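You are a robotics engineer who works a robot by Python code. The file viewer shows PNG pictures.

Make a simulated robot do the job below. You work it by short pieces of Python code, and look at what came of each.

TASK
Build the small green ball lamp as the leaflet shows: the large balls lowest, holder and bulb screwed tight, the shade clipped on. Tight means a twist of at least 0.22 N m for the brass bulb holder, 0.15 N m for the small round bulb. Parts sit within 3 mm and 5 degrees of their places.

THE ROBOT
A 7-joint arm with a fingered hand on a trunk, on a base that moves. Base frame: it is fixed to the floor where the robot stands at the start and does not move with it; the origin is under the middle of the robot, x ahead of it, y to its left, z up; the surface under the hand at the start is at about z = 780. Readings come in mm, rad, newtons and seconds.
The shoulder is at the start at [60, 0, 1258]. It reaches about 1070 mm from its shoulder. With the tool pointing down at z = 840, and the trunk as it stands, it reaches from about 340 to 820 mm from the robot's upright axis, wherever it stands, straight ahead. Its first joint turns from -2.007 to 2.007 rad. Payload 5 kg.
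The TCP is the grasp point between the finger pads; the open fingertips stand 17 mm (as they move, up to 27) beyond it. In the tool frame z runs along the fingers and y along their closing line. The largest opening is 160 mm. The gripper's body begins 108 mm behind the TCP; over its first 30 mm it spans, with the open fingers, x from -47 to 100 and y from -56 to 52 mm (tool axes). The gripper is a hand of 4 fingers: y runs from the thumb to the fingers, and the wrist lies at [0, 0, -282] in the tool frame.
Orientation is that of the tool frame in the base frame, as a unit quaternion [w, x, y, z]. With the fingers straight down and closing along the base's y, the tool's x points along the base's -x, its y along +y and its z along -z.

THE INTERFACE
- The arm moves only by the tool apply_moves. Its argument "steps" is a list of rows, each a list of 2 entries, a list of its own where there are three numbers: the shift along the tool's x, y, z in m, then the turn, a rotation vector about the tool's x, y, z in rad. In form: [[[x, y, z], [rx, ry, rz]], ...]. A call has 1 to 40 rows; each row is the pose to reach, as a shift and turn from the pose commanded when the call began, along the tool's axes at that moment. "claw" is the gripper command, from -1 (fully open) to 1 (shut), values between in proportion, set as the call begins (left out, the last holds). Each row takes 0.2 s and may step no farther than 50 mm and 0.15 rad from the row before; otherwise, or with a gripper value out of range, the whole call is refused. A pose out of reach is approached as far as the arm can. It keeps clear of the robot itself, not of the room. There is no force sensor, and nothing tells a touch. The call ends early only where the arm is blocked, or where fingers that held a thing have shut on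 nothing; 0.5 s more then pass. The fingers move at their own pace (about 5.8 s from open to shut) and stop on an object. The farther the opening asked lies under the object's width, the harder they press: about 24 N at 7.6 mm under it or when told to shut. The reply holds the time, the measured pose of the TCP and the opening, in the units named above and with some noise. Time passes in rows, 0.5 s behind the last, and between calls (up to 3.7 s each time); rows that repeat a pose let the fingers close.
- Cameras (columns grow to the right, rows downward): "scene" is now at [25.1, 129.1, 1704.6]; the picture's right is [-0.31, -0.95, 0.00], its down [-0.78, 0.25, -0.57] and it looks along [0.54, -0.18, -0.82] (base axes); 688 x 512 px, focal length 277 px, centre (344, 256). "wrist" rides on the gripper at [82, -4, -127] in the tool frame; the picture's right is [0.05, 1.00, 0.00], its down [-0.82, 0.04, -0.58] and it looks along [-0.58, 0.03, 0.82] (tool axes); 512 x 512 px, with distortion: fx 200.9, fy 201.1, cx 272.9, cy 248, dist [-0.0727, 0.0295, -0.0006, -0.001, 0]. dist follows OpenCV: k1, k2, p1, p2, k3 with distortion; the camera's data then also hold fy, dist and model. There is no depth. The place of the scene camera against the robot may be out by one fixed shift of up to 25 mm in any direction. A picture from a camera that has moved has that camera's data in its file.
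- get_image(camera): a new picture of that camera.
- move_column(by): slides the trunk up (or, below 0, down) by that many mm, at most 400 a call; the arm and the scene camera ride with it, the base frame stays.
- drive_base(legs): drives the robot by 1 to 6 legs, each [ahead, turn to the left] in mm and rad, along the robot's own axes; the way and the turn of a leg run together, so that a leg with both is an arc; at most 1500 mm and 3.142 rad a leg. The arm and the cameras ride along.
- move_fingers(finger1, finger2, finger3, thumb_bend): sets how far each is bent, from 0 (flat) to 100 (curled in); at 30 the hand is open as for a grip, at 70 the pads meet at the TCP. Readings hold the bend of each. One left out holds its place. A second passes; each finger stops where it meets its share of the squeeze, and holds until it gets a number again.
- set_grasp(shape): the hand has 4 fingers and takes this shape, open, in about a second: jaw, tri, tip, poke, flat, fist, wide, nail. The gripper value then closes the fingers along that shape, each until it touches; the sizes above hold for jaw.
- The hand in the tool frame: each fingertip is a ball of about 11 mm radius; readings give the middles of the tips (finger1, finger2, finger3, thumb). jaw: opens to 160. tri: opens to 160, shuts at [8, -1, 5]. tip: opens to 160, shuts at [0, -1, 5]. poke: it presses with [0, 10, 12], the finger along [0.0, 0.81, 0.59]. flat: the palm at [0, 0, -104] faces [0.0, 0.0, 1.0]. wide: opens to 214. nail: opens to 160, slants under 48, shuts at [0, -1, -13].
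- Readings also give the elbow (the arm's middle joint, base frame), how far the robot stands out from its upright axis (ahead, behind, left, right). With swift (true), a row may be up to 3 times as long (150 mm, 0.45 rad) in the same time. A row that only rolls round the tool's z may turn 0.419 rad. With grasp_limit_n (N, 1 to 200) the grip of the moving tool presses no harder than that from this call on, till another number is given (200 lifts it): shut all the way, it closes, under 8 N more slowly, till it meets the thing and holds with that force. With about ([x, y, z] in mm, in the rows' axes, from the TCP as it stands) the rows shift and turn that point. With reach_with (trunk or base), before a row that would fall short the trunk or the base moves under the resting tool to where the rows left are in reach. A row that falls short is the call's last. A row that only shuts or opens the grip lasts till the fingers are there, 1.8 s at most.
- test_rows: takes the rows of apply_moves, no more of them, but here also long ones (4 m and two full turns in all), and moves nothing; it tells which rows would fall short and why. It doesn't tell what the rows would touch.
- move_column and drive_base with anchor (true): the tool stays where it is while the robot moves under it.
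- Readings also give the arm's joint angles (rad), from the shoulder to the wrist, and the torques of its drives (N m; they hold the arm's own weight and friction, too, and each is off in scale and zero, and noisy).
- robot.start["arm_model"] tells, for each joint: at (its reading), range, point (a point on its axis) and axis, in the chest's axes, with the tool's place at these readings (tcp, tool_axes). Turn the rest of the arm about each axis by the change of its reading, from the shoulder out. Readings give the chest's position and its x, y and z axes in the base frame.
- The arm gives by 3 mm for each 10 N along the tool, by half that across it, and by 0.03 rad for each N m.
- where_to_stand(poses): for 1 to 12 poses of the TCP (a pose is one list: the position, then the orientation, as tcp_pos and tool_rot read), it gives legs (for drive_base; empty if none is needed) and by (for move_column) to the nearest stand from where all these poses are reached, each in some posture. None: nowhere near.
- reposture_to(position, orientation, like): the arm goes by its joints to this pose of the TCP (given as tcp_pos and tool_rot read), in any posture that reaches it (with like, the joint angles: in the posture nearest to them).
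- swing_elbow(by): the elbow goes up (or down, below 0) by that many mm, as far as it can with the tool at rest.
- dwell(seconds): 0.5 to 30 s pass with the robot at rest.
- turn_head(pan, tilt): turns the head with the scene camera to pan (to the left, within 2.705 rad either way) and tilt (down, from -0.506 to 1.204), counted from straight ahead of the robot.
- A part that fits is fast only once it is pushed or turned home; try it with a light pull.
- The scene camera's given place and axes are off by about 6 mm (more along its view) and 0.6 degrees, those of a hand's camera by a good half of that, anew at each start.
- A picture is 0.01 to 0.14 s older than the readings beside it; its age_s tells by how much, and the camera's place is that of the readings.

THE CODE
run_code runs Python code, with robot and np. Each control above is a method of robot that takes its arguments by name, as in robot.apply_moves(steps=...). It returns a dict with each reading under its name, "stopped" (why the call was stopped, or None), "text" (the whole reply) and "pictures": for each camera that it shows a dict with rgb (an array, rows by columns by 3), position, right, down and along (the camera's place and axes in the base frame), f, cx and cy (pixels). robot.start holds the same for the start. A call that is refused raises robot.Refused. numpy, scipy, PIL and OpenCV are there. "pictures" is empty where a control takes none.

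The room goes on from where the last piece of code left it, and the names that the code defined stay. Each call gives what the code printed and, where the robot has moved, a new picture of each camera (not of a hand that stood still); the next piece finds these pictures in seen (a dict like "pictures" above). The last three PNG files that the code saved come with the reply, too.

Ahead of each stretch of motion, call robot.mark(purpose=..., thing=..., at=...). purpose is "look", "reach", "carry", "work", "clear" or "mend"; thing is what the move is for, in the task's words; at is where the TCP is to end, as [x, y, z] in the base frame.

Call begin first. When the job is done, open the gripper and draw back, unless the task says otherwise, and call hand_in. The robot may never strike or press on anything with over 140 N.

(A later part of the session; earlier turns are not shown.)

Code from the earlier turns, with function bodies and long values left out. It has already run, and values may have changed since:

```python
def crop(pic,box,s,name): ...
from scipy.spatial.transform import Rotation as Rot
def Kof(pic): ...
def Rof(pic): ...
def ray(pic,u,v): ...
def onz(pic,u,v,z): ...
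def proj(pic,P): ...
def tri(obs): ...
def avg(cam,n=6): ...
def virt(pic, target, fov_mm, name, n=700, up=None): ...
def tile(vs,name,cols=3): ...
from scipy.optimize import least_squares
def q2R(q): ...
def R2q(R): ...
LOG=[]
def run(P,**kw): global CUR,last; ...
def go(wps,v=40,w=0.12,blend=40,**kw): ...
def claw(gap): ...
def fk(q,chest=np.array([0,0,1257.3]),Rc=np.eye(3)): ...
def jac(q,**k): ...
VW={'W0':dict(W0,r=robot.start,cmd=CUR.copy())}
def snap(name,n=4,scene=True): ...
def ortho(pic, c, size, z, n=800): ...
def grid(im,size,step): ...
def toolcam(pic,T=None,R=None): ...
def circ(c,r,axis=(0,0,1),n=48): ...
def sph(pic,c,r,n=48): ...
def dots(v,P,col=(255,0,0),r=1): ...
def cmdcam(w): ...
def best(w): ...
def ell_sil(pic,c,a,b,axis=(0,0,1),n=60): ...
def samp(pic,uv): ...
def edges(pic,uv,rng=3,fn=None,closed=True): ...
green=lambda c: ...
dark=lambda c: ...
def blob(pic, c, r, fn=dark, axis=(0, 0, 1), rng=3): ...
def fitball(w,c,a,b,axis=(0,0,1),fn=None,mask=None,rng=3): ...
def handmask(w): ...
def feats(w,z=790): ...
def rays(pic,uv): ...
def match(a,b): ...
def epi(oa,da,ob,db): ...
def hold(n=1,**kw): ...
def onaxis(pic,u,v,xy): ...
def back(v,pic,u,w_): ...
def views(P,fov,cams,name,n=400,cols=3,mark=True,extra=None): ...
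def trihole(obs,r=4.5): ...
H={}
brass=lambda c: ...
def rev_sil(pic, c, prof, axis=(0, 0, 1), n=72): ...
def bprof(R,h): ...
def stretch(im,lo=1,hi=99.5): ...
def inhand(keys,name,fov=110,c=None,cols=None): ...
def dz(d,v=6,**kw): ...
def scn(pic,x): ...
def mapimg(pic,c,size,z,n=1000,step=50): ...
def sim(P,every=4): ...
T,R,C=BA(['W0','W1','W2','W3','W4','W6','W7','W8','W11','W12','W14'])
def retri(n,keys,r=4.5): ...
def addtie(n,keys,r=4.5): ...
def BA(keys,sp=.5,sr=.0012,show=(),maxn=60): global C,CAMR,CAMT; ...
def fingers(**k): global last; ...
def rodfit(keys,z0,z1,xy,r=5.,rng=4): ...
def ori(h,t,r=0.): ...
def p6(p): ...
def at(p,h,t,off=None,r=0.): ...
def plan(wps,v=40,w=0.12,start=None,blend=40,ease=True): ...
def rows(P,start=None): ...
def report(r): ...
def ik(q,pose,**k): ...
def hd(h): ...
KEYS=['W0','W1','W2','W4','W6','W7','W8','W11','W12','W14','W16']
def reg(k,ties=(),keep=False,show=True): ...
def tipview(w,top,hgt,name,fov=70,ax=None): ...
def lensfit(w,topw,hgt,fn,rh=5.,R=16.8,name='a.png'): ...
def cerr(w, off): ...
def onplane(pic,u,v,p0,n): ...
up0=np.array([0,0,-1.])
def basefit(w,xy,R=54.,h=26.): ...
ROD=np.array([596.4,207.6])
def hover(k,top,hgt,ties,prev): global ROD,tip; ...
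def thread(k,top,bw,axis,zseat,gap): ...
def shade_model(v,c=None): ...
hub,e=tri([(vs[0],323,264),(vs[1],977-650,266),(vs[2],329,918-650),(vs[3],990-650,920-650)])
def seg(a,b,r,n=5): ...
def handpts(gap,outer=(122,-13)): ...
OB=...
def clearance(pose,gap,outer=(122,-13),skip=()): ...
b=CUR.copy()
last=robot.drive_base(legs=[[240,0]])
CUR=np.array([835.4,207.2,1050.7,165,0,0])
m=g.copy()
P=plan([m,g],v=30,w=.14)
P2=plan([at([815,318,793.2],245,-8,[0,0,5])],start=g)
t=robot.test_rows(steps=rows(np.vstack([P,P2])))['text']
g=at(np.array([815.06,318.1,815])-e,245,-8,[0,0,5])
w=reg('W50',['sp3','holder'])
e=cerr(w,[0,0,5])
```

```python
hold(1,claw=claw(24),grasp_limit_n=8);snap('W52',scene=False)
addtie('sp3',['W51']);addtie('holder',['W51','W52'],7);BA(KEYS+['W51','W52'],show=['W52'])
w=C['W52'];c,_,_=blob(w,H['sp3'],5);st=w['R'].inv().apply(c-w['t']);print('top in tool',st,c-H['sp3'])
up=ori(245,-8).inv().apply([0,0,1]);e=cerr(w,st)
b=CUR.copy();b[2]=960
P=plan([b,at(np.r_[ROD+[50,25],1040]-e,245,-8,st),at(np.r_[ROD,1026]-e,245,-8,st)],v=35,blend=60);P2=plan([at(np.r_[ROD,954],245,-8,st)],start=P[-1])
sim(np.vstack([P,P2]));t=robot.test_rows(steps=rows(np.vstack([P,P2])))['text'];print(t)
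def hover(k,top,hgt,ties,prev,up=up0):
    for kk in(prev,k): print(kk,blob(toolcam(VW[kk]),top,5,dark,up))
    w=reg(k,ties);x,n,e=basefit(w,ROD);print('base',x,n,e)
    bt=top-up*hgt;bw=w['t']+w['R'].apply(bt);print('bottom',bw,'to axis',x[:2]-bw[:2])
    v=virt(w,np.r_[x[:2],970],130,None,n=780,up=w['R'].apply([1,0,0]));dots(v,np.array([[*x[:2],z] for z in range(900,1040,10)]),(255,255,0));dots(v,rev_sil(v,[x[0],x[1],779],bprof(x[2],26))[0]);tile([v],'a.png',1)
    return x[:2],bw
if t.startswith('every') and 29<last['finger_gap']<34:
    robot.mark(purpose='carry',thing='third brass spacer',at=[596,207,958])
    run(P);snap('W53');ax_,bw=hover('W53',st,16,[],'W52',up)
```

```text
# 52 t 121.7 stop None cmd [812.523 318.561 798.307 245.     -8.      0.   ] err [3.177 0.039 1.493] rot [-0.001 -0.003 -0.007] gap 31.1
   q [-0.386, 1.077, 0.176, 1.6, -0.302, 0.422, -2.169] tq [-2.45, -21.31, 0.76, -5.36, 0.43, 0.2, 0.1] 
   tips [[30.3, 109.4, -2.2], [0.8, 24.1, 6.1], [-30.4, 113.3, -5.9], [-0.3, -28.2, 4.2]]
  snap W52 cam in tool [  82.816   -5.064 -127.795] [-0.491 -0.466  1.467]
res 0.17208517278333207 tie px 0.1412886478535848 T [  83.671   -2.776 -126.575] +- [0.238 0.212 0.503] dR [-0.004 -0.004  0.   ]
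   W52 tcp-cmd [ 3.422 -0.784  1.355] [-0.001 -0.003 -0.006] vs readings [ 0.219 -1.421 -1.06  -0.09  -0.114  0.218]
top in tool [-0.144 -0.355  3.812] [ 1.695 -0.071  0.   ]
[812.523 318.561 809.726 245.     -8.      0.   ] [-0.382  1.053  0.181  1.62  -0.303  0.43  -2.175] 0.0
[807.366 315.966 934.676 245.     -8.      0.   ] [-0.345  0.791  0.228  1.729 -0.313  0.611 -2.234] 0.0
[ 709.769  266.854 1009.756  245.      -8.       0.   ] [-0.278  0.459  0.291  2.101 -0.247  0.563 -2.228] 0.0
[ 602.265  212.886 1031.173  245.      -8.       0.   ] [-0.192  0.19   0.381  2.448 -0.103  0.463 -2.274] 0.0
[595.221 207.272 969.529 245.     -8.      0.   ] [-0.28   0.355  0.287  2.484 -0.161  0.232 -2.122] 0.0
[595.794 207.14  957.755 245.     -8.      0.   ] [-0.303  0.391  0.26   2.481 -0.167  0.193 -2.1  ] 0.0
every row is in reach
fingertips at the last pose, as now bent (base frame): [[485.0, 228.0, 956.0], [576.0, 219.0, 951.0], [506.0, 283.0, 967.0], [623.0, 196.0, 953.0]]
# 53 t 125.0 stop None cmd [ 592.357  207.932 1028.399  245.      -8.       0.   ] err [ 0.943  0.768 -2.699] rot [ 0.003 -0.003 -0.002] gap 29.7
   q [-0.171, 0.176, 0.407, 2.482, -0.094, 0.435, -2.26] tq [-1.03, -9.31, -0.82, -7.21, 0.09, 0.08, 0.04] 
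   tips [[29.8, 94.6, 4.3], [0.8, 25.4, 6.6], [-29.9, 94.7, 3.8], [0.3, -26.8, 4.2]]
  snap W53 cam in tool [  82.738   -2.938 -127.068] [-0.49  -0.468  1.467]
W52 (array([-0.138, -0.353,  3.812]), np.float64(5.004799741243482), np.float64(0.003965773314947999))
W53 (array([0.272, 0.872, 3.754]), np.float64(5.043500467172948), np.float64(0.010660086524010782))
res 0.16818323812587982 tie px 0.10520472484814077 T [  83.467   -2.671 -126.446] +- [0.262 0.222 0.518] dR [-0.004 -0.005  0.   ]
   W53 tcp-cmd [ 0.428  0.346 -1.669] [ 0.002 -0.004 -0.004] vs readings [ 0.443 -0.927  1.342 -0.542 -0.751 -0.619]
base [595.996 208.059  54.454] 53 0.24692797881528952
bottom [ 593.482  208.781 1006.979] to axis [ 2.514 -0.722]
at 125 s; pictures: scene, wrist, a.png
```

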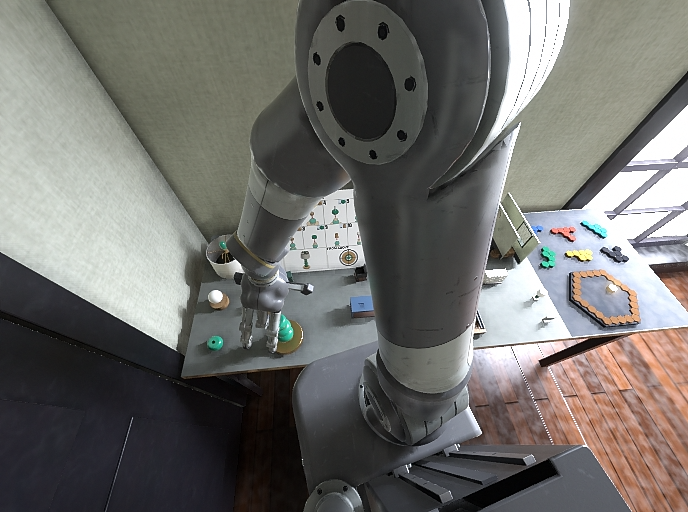

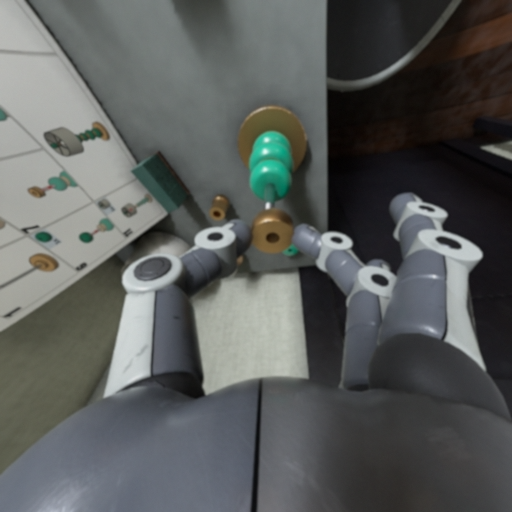

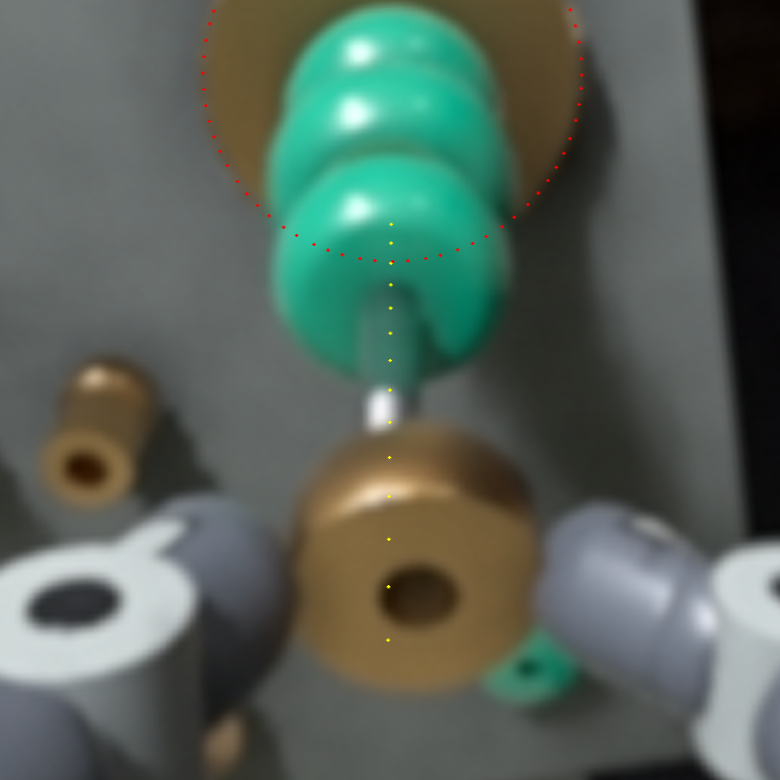

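```python
def spfit(pic,top,up,prof,free=False):
    e=circ([0,0,0],1,up,4)[:2];x=np.array([0,0,prof[0],prof[1]],float)
    pf=lambda x:[(16.0,0),(16.9,-1.5),(x[2],-x[3])]
    ax=lambda x:up+x[:2]@e
    for it in range(4):
        P,uv,N=rev_sil(pic,top,pf(x),ax(x));E,N,g=edges(pic,uv,2.5,lambda c:(c[...,0]-c[...,2])/(c[...,0]+c[...,2]+10)*100)
        ok=(g>3)
        if free: s=least_squares(lambda y:np.sum((rev_sil(pic,top,pf(np.r_[0,0,y]),up)[1]-E)*N,1)[ok],x[2:],loss='cauchy',f_scale=.3,diff_step=1e-3);x[2:]=s.x
        else: s=least_squares(lambda y:np.sum((rev_sil(pic,top,pf(x),ax(y-1))[1]-E)*N,1)[ok],x[:2]+1,loss='cauchy',f_scale=.3,diff_step=1e-3);x[:2]=s.x-1
    v=virt(pic,top,56,None,n=560,up=np.array([1.,0,0]));v['rgb']=stretch(v['rgb']);dots(v,rev_sil(v,top,pf(x),ax(x))[0]);dots(v,circ(top,5,ax(x)))
    return x,ax(x)/np.linalg.norm(ax(x)),v
vs=[]
tc=toolcam(VW['W51']);t0=blob(tc,st,5,dark,up)[0];x,_,v=spfit(tc,t0,up,(16,15),True);print(x);prof=x[2:].copy();vs.append(v)
for k in('W52','W53'):
    tc=toolcam(VW[k]);t0=blob(tc,st,5,dark,up)[0];x,a_,v=spfit(tc,t0,up,prof);print(k,t0,np.degrees(a_-up));vs.append(v)
tile(vs,'a.png')
```

```text
[ 0.     0.    14.915 18.594]
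W52 [-0.237 -0.299  3.826] [-2.355 -0.873  0.388]
W53 [0.156 0.921 3.77 ] [ 2.438  1.677 -0.265]
at 125 s; pictures: a.png
```

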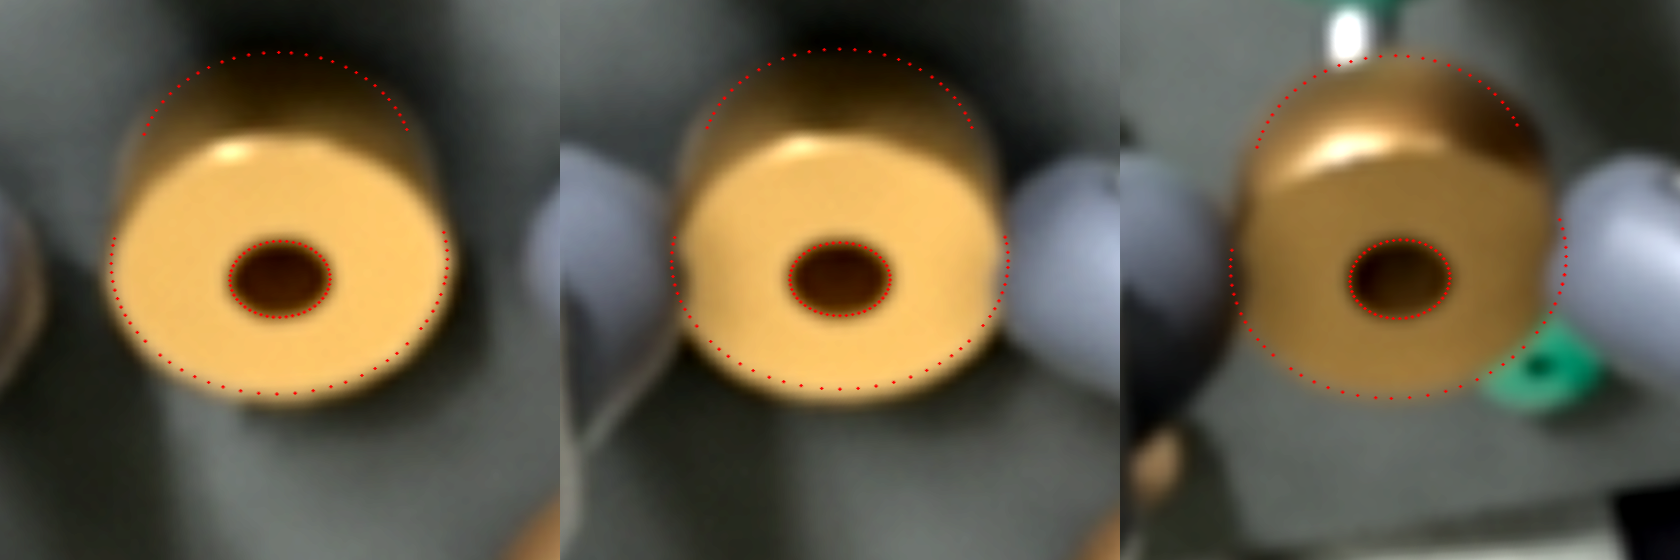

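```python
w=C['W53'];st=t0;bt=st-16*a_;bw=w['t']+w['R'].apply(bt);print(bw,ax_)
up0_=up0;up0=up
if thread('W54',st,bw,(ax_+ROD)/2,938.5,50):
    robot.mark(purpose='clear',thing='third brass spacer',at=[620,280,975])
    hold(1,claw=claw(50));snap('W55',scene=False);inhand(['W54a','W54b','W55'],'c.png',110)
up0=up0_
```

```text
[ 592.914  209.471 1006.999] [595.996 208.059]
# 54 t 126.7 stop None cmd [ 595.642  206.29  1010.399  245.      -8.       0.   ] err [ 0.758  0.61  -1.299] rot [ 0.002 -0.001 -0.002] gap 29.4
   q [-0.188, 0.234, 0.38, 2.478, -0.124, 0.377, -2.218] tq [-0.47, -10.2, -1.43, -6.77, 0.01, -0.15, 0.02] 
   tips [[29.8, 94.6, 4.3], [0.8, 25.4, 6.6], [-29.9, 94.7, 3.8], [0.3, -26.8, 4.2]]
  snap W54a cam in tool [  82.313   -4.699 -128.254] [-0.49  -0.468  1.467]
shift [-0.149  0.126  0.021] 4.935862446901973 0.08818885603327717
# 55 t 128.4 stop None cmd [595.642 206.29  959.899 245.     -8.      0.   ] err [1.058 0.81  0.001] rot [ 0.002 -0.001 -0.005] gap 29.3
   q [-0.309, 0.382, 0.255, 2.48, -0.134, 0.201, -2.129] tq [-0.5, -11.95, -0.77, -5.35, 0.04, -0.2, 0.11] 
   tips [[29.8, 94.6, 4.3], [0.8, 25.4, 6.6], [-29.9, 94.7, 3.8], [0.3, -26.8, 4.2]]
  snap W54b cam in tool [  80.437   -5.043 -126.163] [-0.493 -0.466  1.466]
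# 56 t 129.9 stop None cmd [595.642 206.29  959.899 245.     -8.      0.   ] err [0.858 0.41  0.001] rot [ 0.002 -0.001 -0.002] gap 48.7
   q [-0.311, 0.382, 0.253, 2.48, -0.134, 0.199, -2.129] tq [-0.99, -11.05, -1.82, -4.59, 0.1, -0.18, 0.09] 
   tips [[30.3, 117.6, -8.0], [0.6, 35.7, 7.0], [-30.8, 121.9, -12.8], [-0.8, -37.3, 4.3]]
  snap W55 cam in tool [  80.459   -4.796 -126.069] [-0.492 -0.467  1.468]
at 130 s; pictures: scene, wrist, c.png
```

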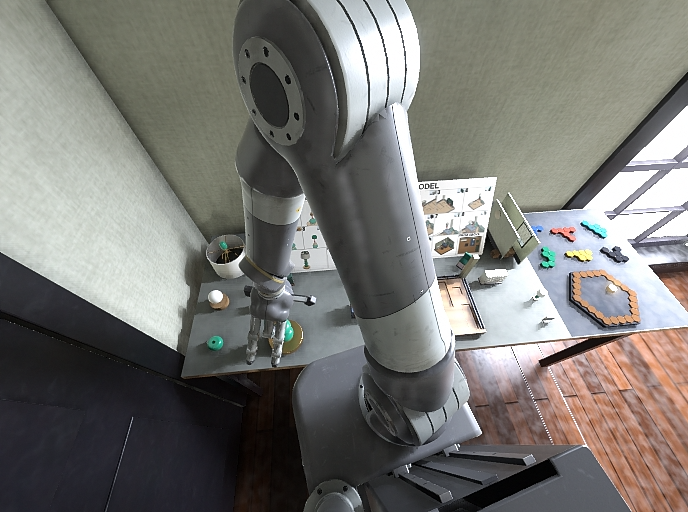

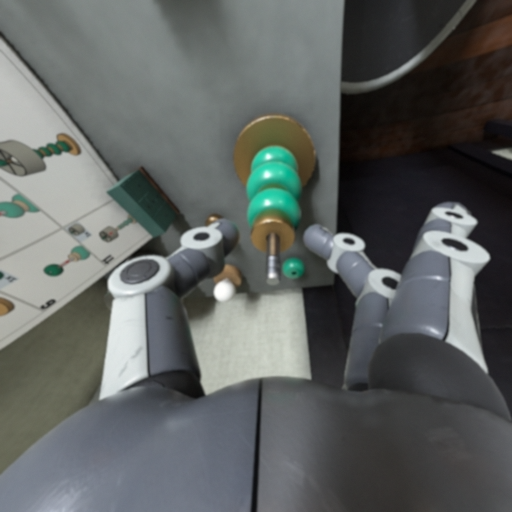

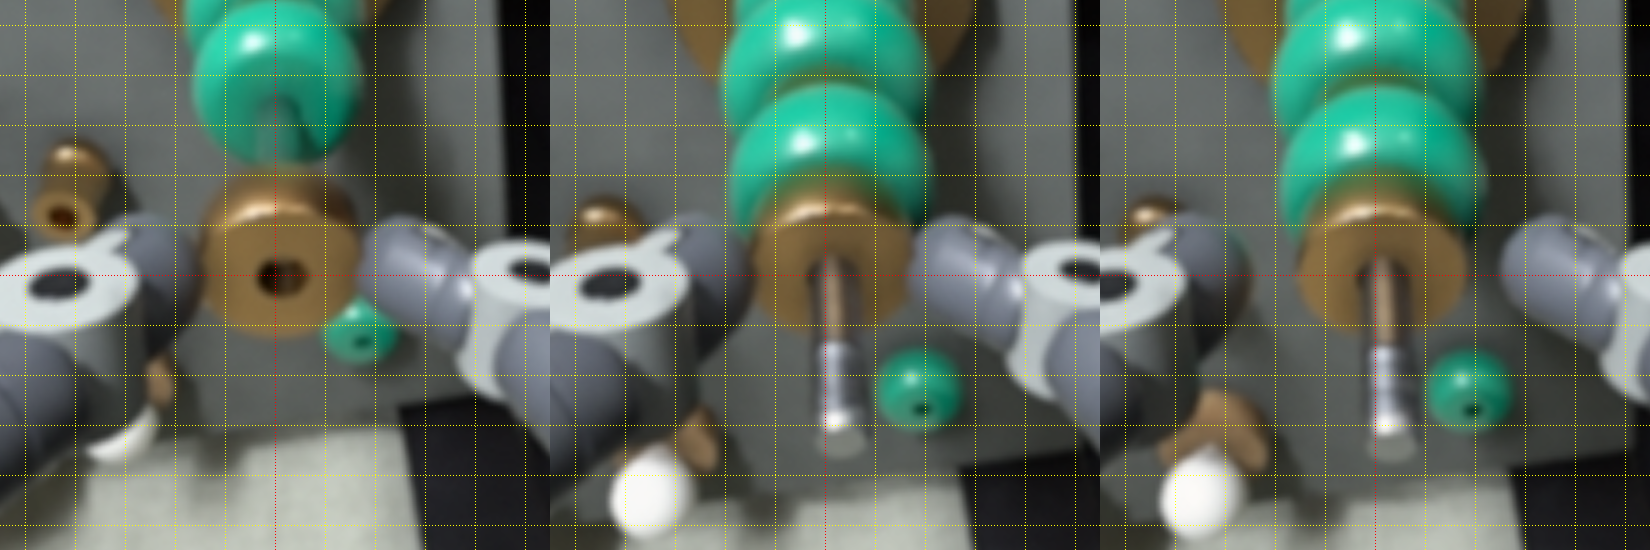

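```python
g=at([643,430,845],245,0,[0,0,5]);print(clearance(at([643,430,795],245,0),66,skip=['ballC']))
b=CUR.copy();b[:3]+=-110*hd(245)+[0,0,10];b[4]=-4
robot.mark(purpose='reach',thing='second small green ball',at=[643,430,800])
g[:2]-=[1.2,.3]
go([b,g],v=35,blend=60,claw=claw(66));snap('W56')
w=reg('W56',['ballC']);print(H['ballC'],cerr(w,[0,0,5]))
```

```text
{'shade': 159.4, 'bulb': 44.7, 'stand': 55.7, 'holder': 100.1, 'lamp': 96.0, 'cab': 163.1, 'leaf': 200.1, 'wall': 62.7}
# 57 t 132.4 stop None cmd [641.8 429.7 850.  245.    0.    0. ] err [ 4.5  0.9 -0.5] rot [ 0.002 -0.003 -0.006] gap 64.3
   q [-0.834, 0.922, 0.08, 1.735, -0.284, 0.565, -1.836] tq [-1.06, -21.39, -1.28, -5.58, 0.12, -0.05, 0.04] 
   tips [[30.6, 121.8, -11.8], [-0.3, 42.7, 6.9], [-30.8, 121.9, -12.8], [-0.4, -44.8, 4.1]]
  snap W56 cam in tool [  81.777   -2.114 -128.973] [-0.491 -0.466  1.469]
res 0.1697789152589961 tie px 0.10344461460113907 T [  83.415   -2.76  -126.369] +- [0.262 0.214 0.506] dR [-0.004 -0.004  0.   ]
   W56 tcp-cmd [3.87  1.116 0.25 ] [ 0.002 -0.003 -0.008] vs readings [ 0.559 -0.111  0.052 -0.012 -0.058  0.001]
[642.72  430.329 806.737] [3.886 1.125 0.25 ]
at 132 s; pictures: scene, wrist
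```

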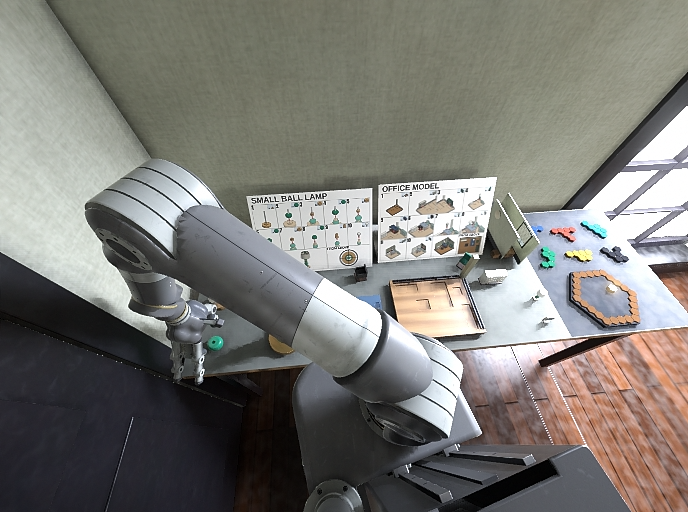

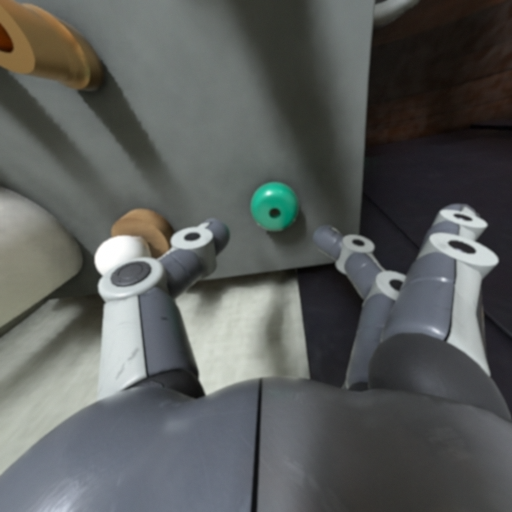

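```python
SYNC=None
def rows(P,start=None):
    s=CUR if start is None else p6(start);R0=ori(*s[3:]);p0=s[:3]
    if SYNC is not None and start is None: p0=p0+SYNC[0];R0=Rot.from_rotvec(SYNC[1])*R0
    return [[(R0.inv().apply(p[:3]-p0)/1000).tolist(),(R0.inv()*ori(*p[3:])).as_rotvec().tolist()] for p in P]
def run(P,**kw):
    global CUR,last,SYNC
    for i in range(0,len(P),40):
        ch=P[i:i+40]
        r=robot.apply_moves(steps=rows(ch),**kw);SYNC=None;CUR=np.array(ch[-1],float);last=r
        LOG.append(dict(r=r,cmd=CUR.copy()));report(r)
        if r['stopped']: print(r['text']);break
    return r
SYNC=(np.array([3.6,1.0,0.2]),np.array([.002,-.002,-.005]))
go([at([642.8,430.3,799.9],245,0,[0,0,0])],v=16)
hold(1,claw=claw(35),grasp_limit_n=10);snap('W57',scene=False)
BA(KEYS+['W56','W57'],show=['W57'])
w=C['W57'];c,_,_=blob(w,H['ballC'],5);ht=w['R'].inv().apply(c-w['t']);print('top in tool',ht,c-H['ballC'])
inhand(['W44','W57'],'c.png',90)
```

```text
# 58 t 134.0 stop None cmd [642.8 430.3 799.9 245.    0.    0. ] err [-0.9  0.3 -1.8] rot [-0.002 -0.001  0.002] gap 64.3
   q [-0.853, 1.028, 0.061, 1.693, -0.255, 0.49, -1.829] tq [0.05, -21.81, -0.6, -5.46, 0.21, 0.14, -0.01] 
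   tips [[29.8, 124.3, -15.2], [-0.3, 42.7, 6.9], [-30.8, 121.9, -12.8], [-0.4, -44.8, 4.1]]
# 59 t 135.3 stop None cmd [642.8 430.3 799.9 245.    0.    0. ] err [-0.7  0.2 -1.8] rot [ 0.001 -0.002  0.002] gap 42.2
   q [-0.853, 1.028, 0.061, 1.693, -0.255, 0.49, -1.829] tq [-0.15, -21.29, -0.89, -6.57, 0.15, 0.09, 0.08] 
   tips [[29.4, 110.3, -2.9], [0.0, 29.1, 6.0], [-30.6, 103.3, 0.3], [0.2, -35.3, 4.5]]
  snap W57 cam in tool [  81.812   -3.94  -128.834] [-0.491 -0.465  1.466]
res 0.17017542424062837 tie px 0.10473194389573508 T [  83.364   -2.742 -126.325] +- [0.258 0.204 0.491] dR [-0.004 -0.004  0.   ]
   W57 tcp-cmd [-0.672  0.212 -0.886] [ 0.001 -0.002  0.002] vs readings [ 0.013  0.576  0.172  0.09  -0.101  0.095]
top in tool [-0.492 -0.598 -7.732] [0.152 0.469 0.   ]
at 135 s; pictures: scene, wrist, c.png
```

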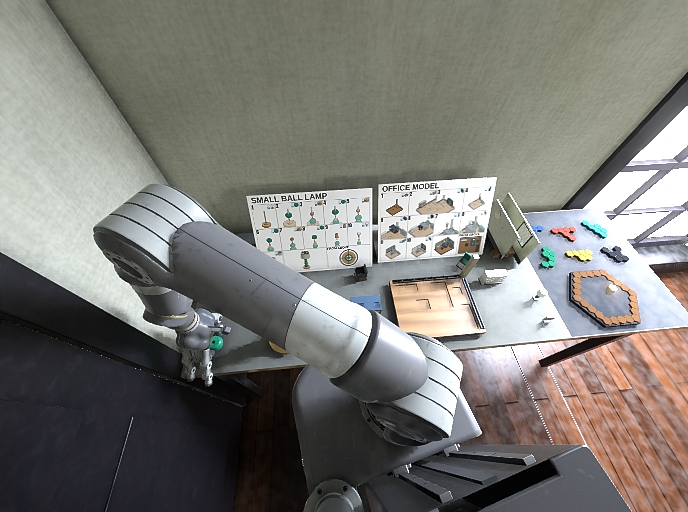

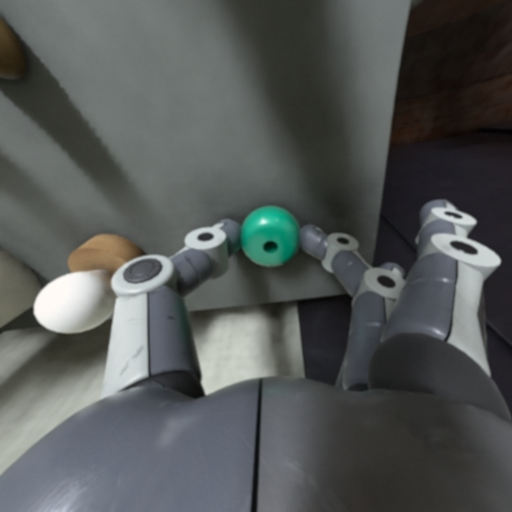

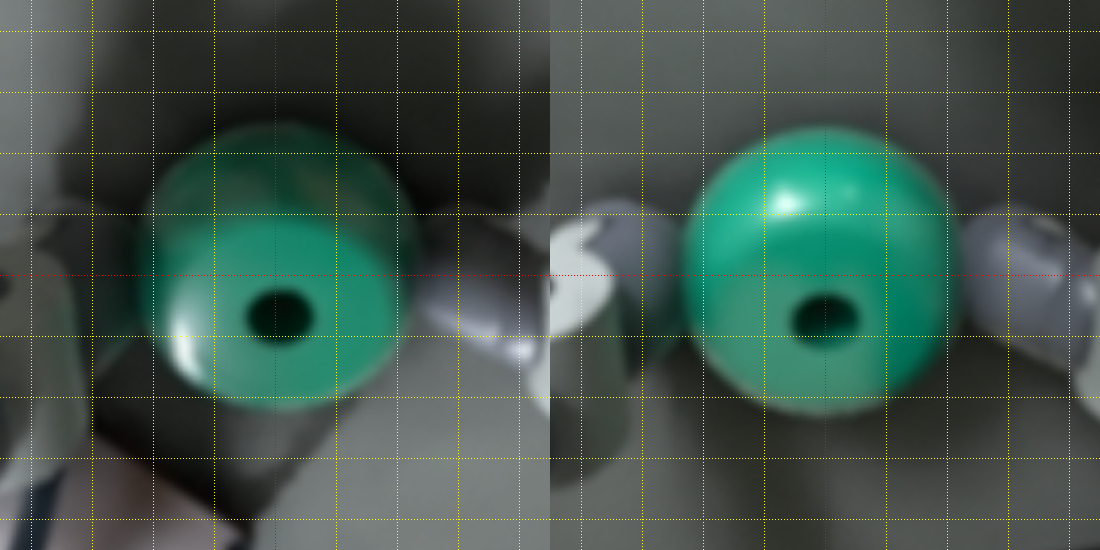

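```python
robot.mark(purpose='carry',thing='second small green ball',at=[596,208,975])
ROD=np.array([596.2,207.8]);tip=np.r_[ROD,996.5]
go([at([638,405,960],245,0,ht),at([608,265,1050],245,0,ht),at(np.r_[ROD,1037],245,0,ht)],v=38,blend=50);snap('W58',scene=False)
ax_,bw=hover('W58',ht,27,['holder'],'W57')
```

```text
# 60 t 138.2 stop None cmd [ 595.45   207.607 1029.268  245.       0.       0.   ] err [-0.65   0.493 -0.468] rot [-0.001 -0.003  0.002] gap 42.2
   q [-0.494, 0.215, 0.129, 2.384, -0.213, 0.628, -2.206] tq [-0.96, -10.8, -1.07, -6.46, 0.06, -0.13, 0.03] 
   tips [[30.0, 93.6, 4.1], [0.0, 29.1, 6.0], [-30.2, 105.7, 1.2], [0.2, -35.3, 4.5]]
  snap W58 cam in tool [  85.107   -4.955 -126.739] [-0.494 -0.468  1.466]
W57 (array([-0.486, -0.597, -7.732]), np.float64(5.077435944173842), np.float64(0.0499601087643152))
W58 (array([-0.403, -0.51 , -7.732]), np.float64(5.1185769018636265), np.float64(0.09048835811872129))
skip holder W58 [732.952 267.975 825.462] 6.438167173732404 0.8221479064113683
res 0.16926521126257643 tie px 0.10769789902885758 T [  83.328   -2.918 -126.382] +- [0.266 0.215 0.516] dR [-0.004 -0.004  0.001]
   W58 tcp-cmd [-1.122 -1.065 -0.108] [ 0.002 -0.002  0.002] vs readings [ 0.165 -0.344  0.827  0.07   0.705 -0.201]
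base [596.382 207.278  54.597] 55 0.20363530799546753
bottom [ 595.119  206.766 1009.894] to axis [1.263 0.512]
at 138 s; pictures: scene, wrist, a.png
```

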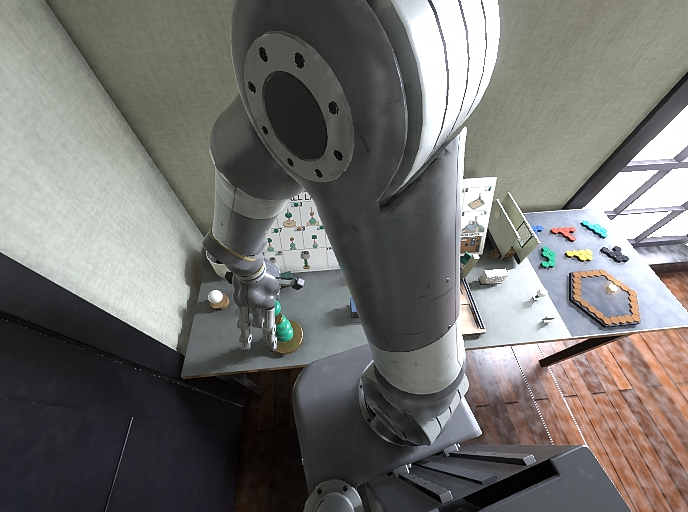

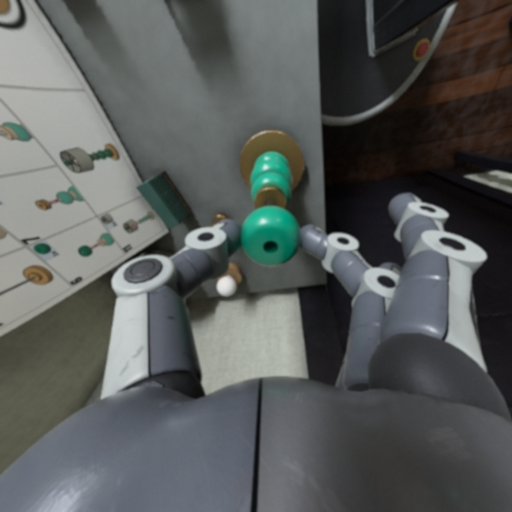

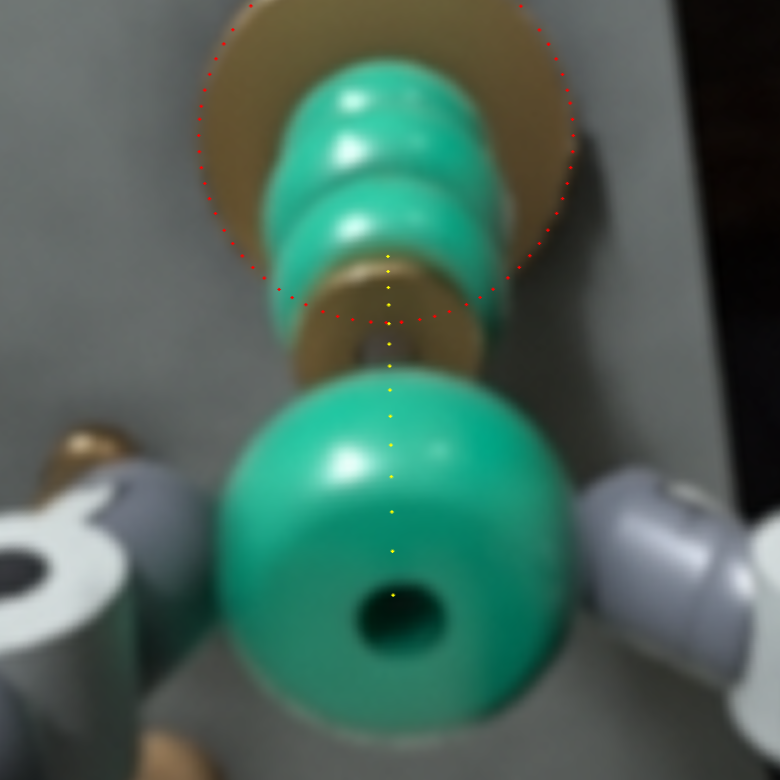

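```python
if thread('W59',ht,bw,(ax_+ROD)/2,954.5,60):
    robot.mark(purpose='clear',thing='second small green ball',at=[600,210,1040])
    hold(1,claw=claw(60));snap('W60');inhand(['W59a','W59b','W60'],'c.png',110)
    w=reg('W60',[]);print(basefit(w,ROD))
    v=virt(w,np.r_[ROD,985],60,None,n=600);dots(v,np.array([[*ROD,z] for z in range(970,1005,5)]),(255,255,0));dots(v,circ([*ROD,981],5));dots(v,circ([*ROD,996.5],3.7));tile([v],'a.png',1)
tile([virt(C['W56'],H['holder']-[0,0,23],70,None,n=600),virt(C['W51'],H['holder']-[0,0,15],60,None,n=600)],'b.png',2)
```

```text
# 61 t 140.3 stop None cmd [ 596.622  208.379 1008.375  245.       0.       0.   ] err [-0.222  0.821 -0.575] rot [-0.001 -0.003  0.002] gap 42.1
   q [-0.499, 0.274, 0.124, 2.384, -0.215, 0.562, -2.169] tq [-0.3, -11.26, -1.63, -6.14, 0.09, 0.01, 0.0] 
   tips [[30.0, 93.6, 4.1], [0.0, 29.1, 6.0], [-30.2, 105.7, 1.2], [0.2, -35.3, 4.5]]
  snap W59a cam in tool [  82.027   -5.176 -125.836] [-0.492 -0.466  1.467]
shift [0.06  0.012 0.   ] 5.099953543153998 0.08734719517447556
# 62 t 141.5 stop None cmd [596.622 208.379 973.875 245.      0.      0.   ] err [-0.422  0.521  0.825] rot [-0.001 -0.003 -0.001] gap 42.1
   q [-0.546, 0.365, 0.073, 2.386, -0.185, 0.452, -2.142] tq [-0.4, -11.48, -1.15, -4.74, 0.07, 0.19, 0.06] 
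   tips [[30.0, 93.6, 4.1], [0.0, 29.1, 6.0], [-30.2, 105.7, 1.2], [0.2, -35.3, 4.5]]
  snap W59b cam in tool [  82.942   -5.069 -127.337] [-0.494 -0.466  1.464]
# 63 t 143.0 stop None cmd [596.622 208.379 973.875 245.      0.      0.   ] err [-0.522 -1.079 -0.875] rot [-0.001 -0.003  0.002] gap 60.4
   q [-0.546, 0.367, 0.073, 2.388, -0.183, 0.447, -2.14] tq [-1.32, -12.85, -1.3, -6.05, 0.03, 0.16, -0.03] 
   tips [[29.2, 122.0, -11.7], [-0.2, 40.3, 6.3], [-30.2, 118.7, -10.4], [0.2, -41.7, 3.5]]
  snap W60 cam in tool [  80.368   -3.525 -126.44 ] [-0.493 -0.469  1.469]
res 0.1664859535812519 tie px 0.10336288706310907 T [  83.509   -2.783 -126.143] +- [0.251 0.207 0.508] dR [-0.004 -0.004  0.   ]
   W60 tcp-cmd [-0.473 -0.837 -1.061] [ 0.002 -0.002  0.   ] vs readings [-0.298 -0.675 -0.26   0.731  0.38   0.358]
(array([596.364, 207.522,  54.334]), 53, np.float64(0.2477407165445416))
at 143 s; pictures: scene, wrist, c.png, a.png, b.png
```

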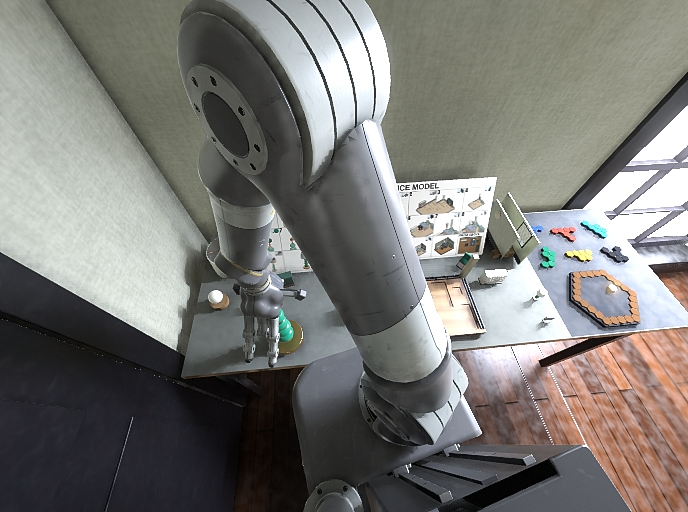

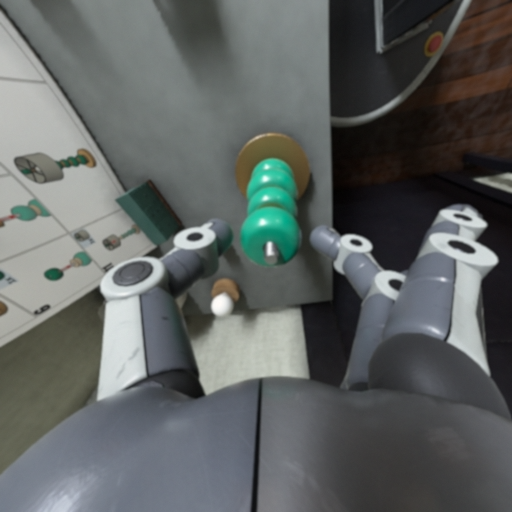

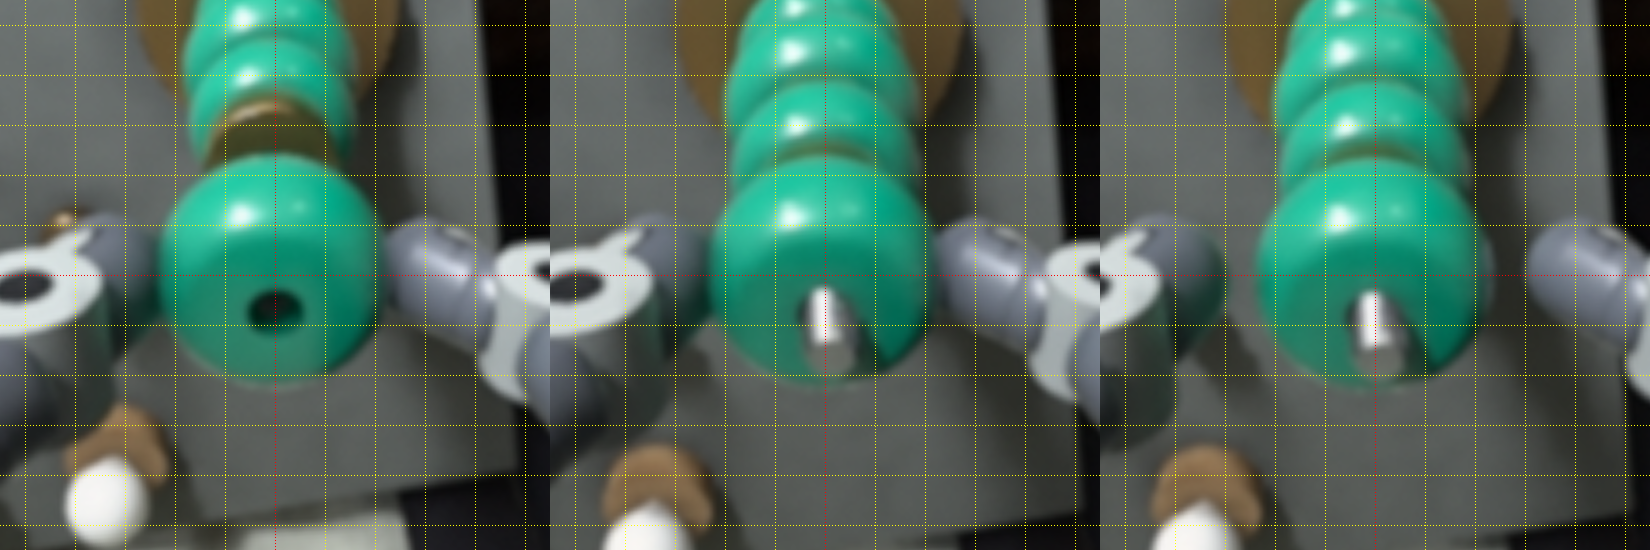

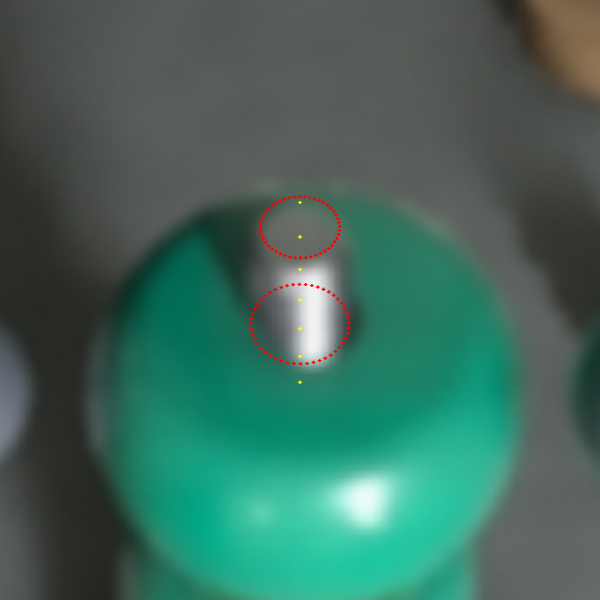

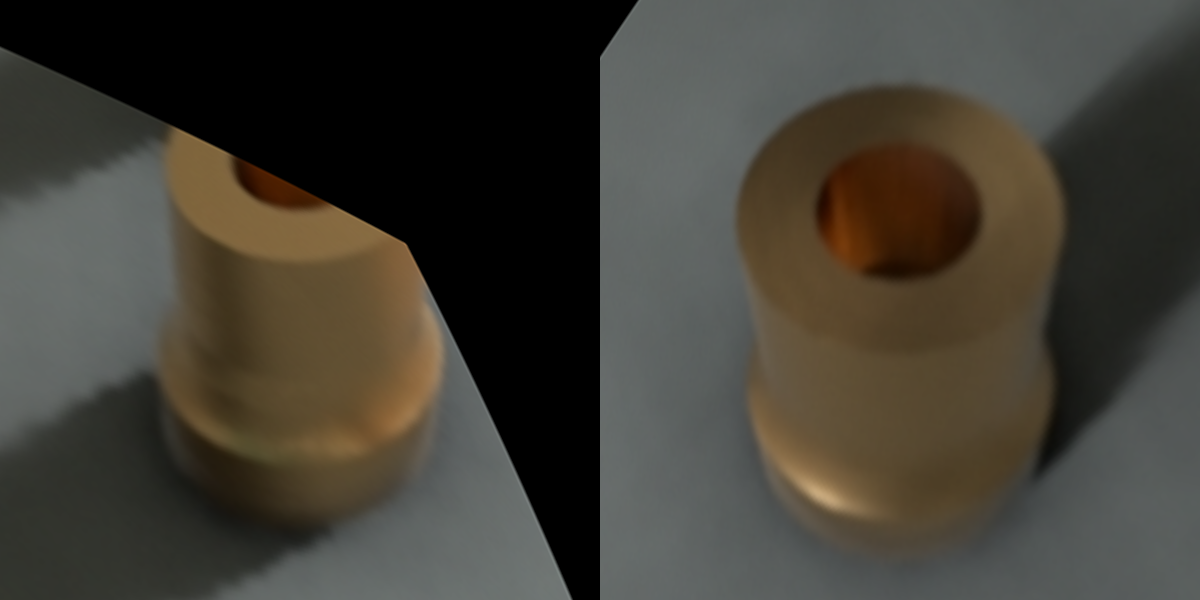

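```python
del OB['ballC']
for h in(200,215,230,245,260,275,285): print(h,clearance(at([735.2,271.5,814],h,0),50,skip=['holder']))
b=CUR.copy();b[2]=1035
g=at([735.2,271.5,862],245,0,[0,0,5]);m=g.copy();m[2]=1030
P=plan([b,m,g],v=35,blend=30)
print(min(clearance(p,52)['lamp'] for p in P[5:]))
robot.mark(purpose='reach',thing='brass bulb holder',at=[735,271,819])
run(P,claw=claw(50));snap('W61',scene=False)
w=reg('W61',['holder']);print(H['holder'],cerr(w,[0,0,5]))
```

```text
200 {'shade': 121.1, 'bulb': 34.1, 'stand': 30.7, 'lamp': 19.5, 'cab': 15.0, 'leaf': 90.4, 'wall': 135.1}
215 {'shade': 121.2, 'bulb': 58.4, 'stand': 54.8, 'lamp': 23.5, 'cab': 3.5, 'leaf': 83.9, 'wall': 149.4}
230 {'shade': 113.0, 'bulb': 80.1, 'stand': 80.6, 'lamp': 37.2, 'cab': -4.8, 'leaf': 79.0, 'wall': 171.0}
245 {'shade': 97.1, 'bulb': 100.3, 'stand': 105.6, 'lamp': 42.6, 'cab': 0.3, 'leaf': 76.1, 'wall': 198.3}
260 {'shade': 84.0, 'bulb': 107.1, 'stand': 101.3, 'lamp': 14.8, 'cab': 12.4, 'leaf': 75.3, 'wall': 205.7}
275 {'shade': 75.4, 'bulb': 91.4, 'stand': 91.6, 'lamp': -11.9, 'cab': 24.6, 'leaf': 76.7, 'wall': 205.9}
285 {'shade': 72.7, 'bulb': 80.3, 'stand': 85.4, 'lamp': -14.1, 'cab': 32.4, 'leaf': 79.1, 'wall': 206.0}
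30.1
# 64 t 146.3 stop None cmd [735.2 271.5 867.  245.    0.    0. ] err [-0.5 -0.2 -0.2] rot [-0.001 -0.003  0.002] gap 50.6
   q [-0.522, 0.831, 0.049, 1.885, -0.213, 0.494, -2.199] tq [0.02, -19.74, -0.03, -5.92, 0.04, 0.14, 0.0] 
   tips [[30.0, 124.6, -15.3], [-0.2, 34.5, 5.3], [-29.7, 124.4, -14.6], [-0.4, -38.3, 4.8]]
  snap W61 cam in tool [  81.11    -2.879 -126.842] [-0.493 -0.466  1.467]
res 0.17137867969556364 tie px 0.11778440559927124 T [  83.34    -2.616 -126.167] +- [0.262 0.215 0.514] dR [-0.004 -0.004  0.   ]
   W61 tcp-cmd [-0.917  0.345  0.011] [ 0.    -0.002  0.001] vs readings [ 0.044 -0.118  0.909 -0.012 -0.312 -0.177]
[734.979 271.579 825.337] [-0.906  0.346  0.011]
at 146 s; pictures: scene, wrist
```

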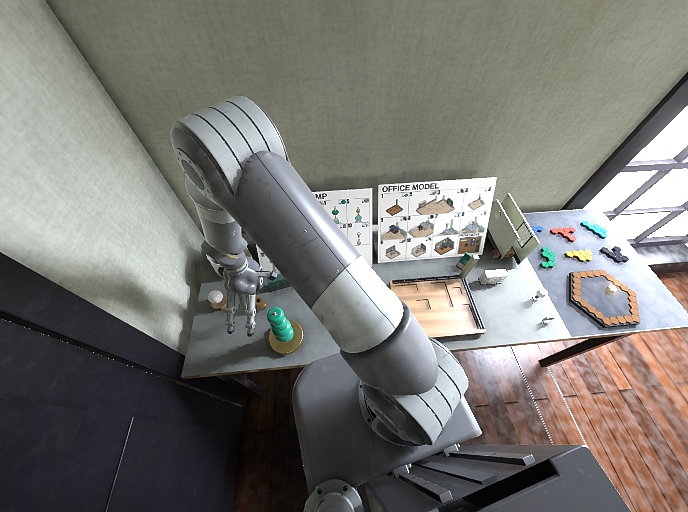

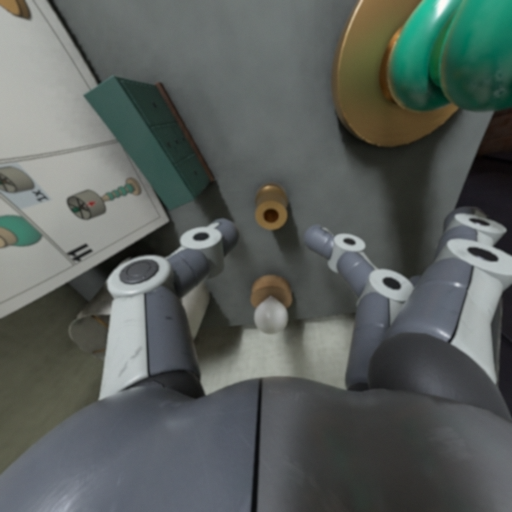

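```python
w=C['W61'];print('cab corner',onz(w,214,180,780),onz(w,205,191,838),onz(w,170,209,838))
e=cerr(w,[0,0,5])
g=at(np.array([735.0,271.6,814.5])-e,260,0,[0,0,5]);print(clearance(g,44,skip=['holder']))
m=g.copy();m[2]+=18
go([m,g],v=14,blend=10,claw=claw(44));snap('W62',scene=False)
hold(1,claw=claw(18),grasp_limit_n=10);snap('W63',scene=False)
addtie('holder',['W62'],7);BA(KEYS+['W61','W62','W63'],show=['W62','W63'])
w=C['W63'];c,_,_=blob(w,H['holder'],7);ht=w['R'].inv().apply(c-w['t']);print('top in tool',ht,c-H['holder'])
inhand(['W62','W63'],'c.png',90)
```

```text
cab corner [784.201 230.34  780.   ] [772.93  225.557 838.   ] [809.446 227.307 838.   ]
{'shade': 84.2, 'bulb': 107.0, 'stand': 101.4, 'lamp': 14.8, 'cab': 12.6, 'leaf': 76.1, 'wall': 205.8}
# 65 t 148.0 stop None cmd [735.906 271.254 819.489 260.      0.      0.   ] err [-1.206  0.346 -1.089] rot [-0.001  0.004 -0.005] gap 44.4
   q [-0.485, 0.944, 0.093, 1.836, -0.316, 0.431, -2.34] tq [-0.85, -19.72, -1.16, -5.02, 0.08, 0.11, 0.12] 
   tips [[29.4, 114.4, -7.7], [0.4, 33.3, 5.7], [-30.1, 123.0, -13.2], [-0.2, -35.0, 4.5]]
  snap W62 cam in tool [  81.15    -4.421 -128.874] [-0.487 -0.47   1.467]
# 66 t 149.1 stop None cmd [735.906 271.254 819.489 260.      0.      0.   ] err [-1.306  0.246 -1.389] rot [-0.001  0.004 -0.005] gap 26.6
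   q [-0.485, 0.944, 0.091, 1.838, -0.316, 0.429, -2.339] tq [-0.69, -20.03, -0.83, -5.43, 0.12, 0.2, 0.02] 
   tips [[30.6, 110.8, -2.7], [0.3, 21.9, 4.9], [-29.8, 112.1, -3.5], [-0.3, -24.9, 3.6]]
  snap W63 cam in tool [  81.051   -4.403 -128.874] [-0.487 -0.47   1.468]
res 0.17348516437953299 tie px 0.11967212768073979 T [  83.441   -2.62  -126.219] +- [0.24  0.196 0.479] dR [-0.004 -0.004  0.   ]
   W62 tcp-cmd [-0.685  0.477 -0.512] [-0.001  0.002 -0.006] vs readings [ 0.08  -0.888 -0.411 -0.067 -0.085 -0.062]
   W63 tcp-cmd [-0.8    0.255 -0.877] [-0.002  0.002 -0.006] vs readings [-0.052 -0.267 -0.317 -0.005  0.104  0.007]
top in tool [ 0.096  0.246 -6.89 ] [-0.057 -0.151  0.   ]
at 149 s; pictures: scene, wrist, c.png
```

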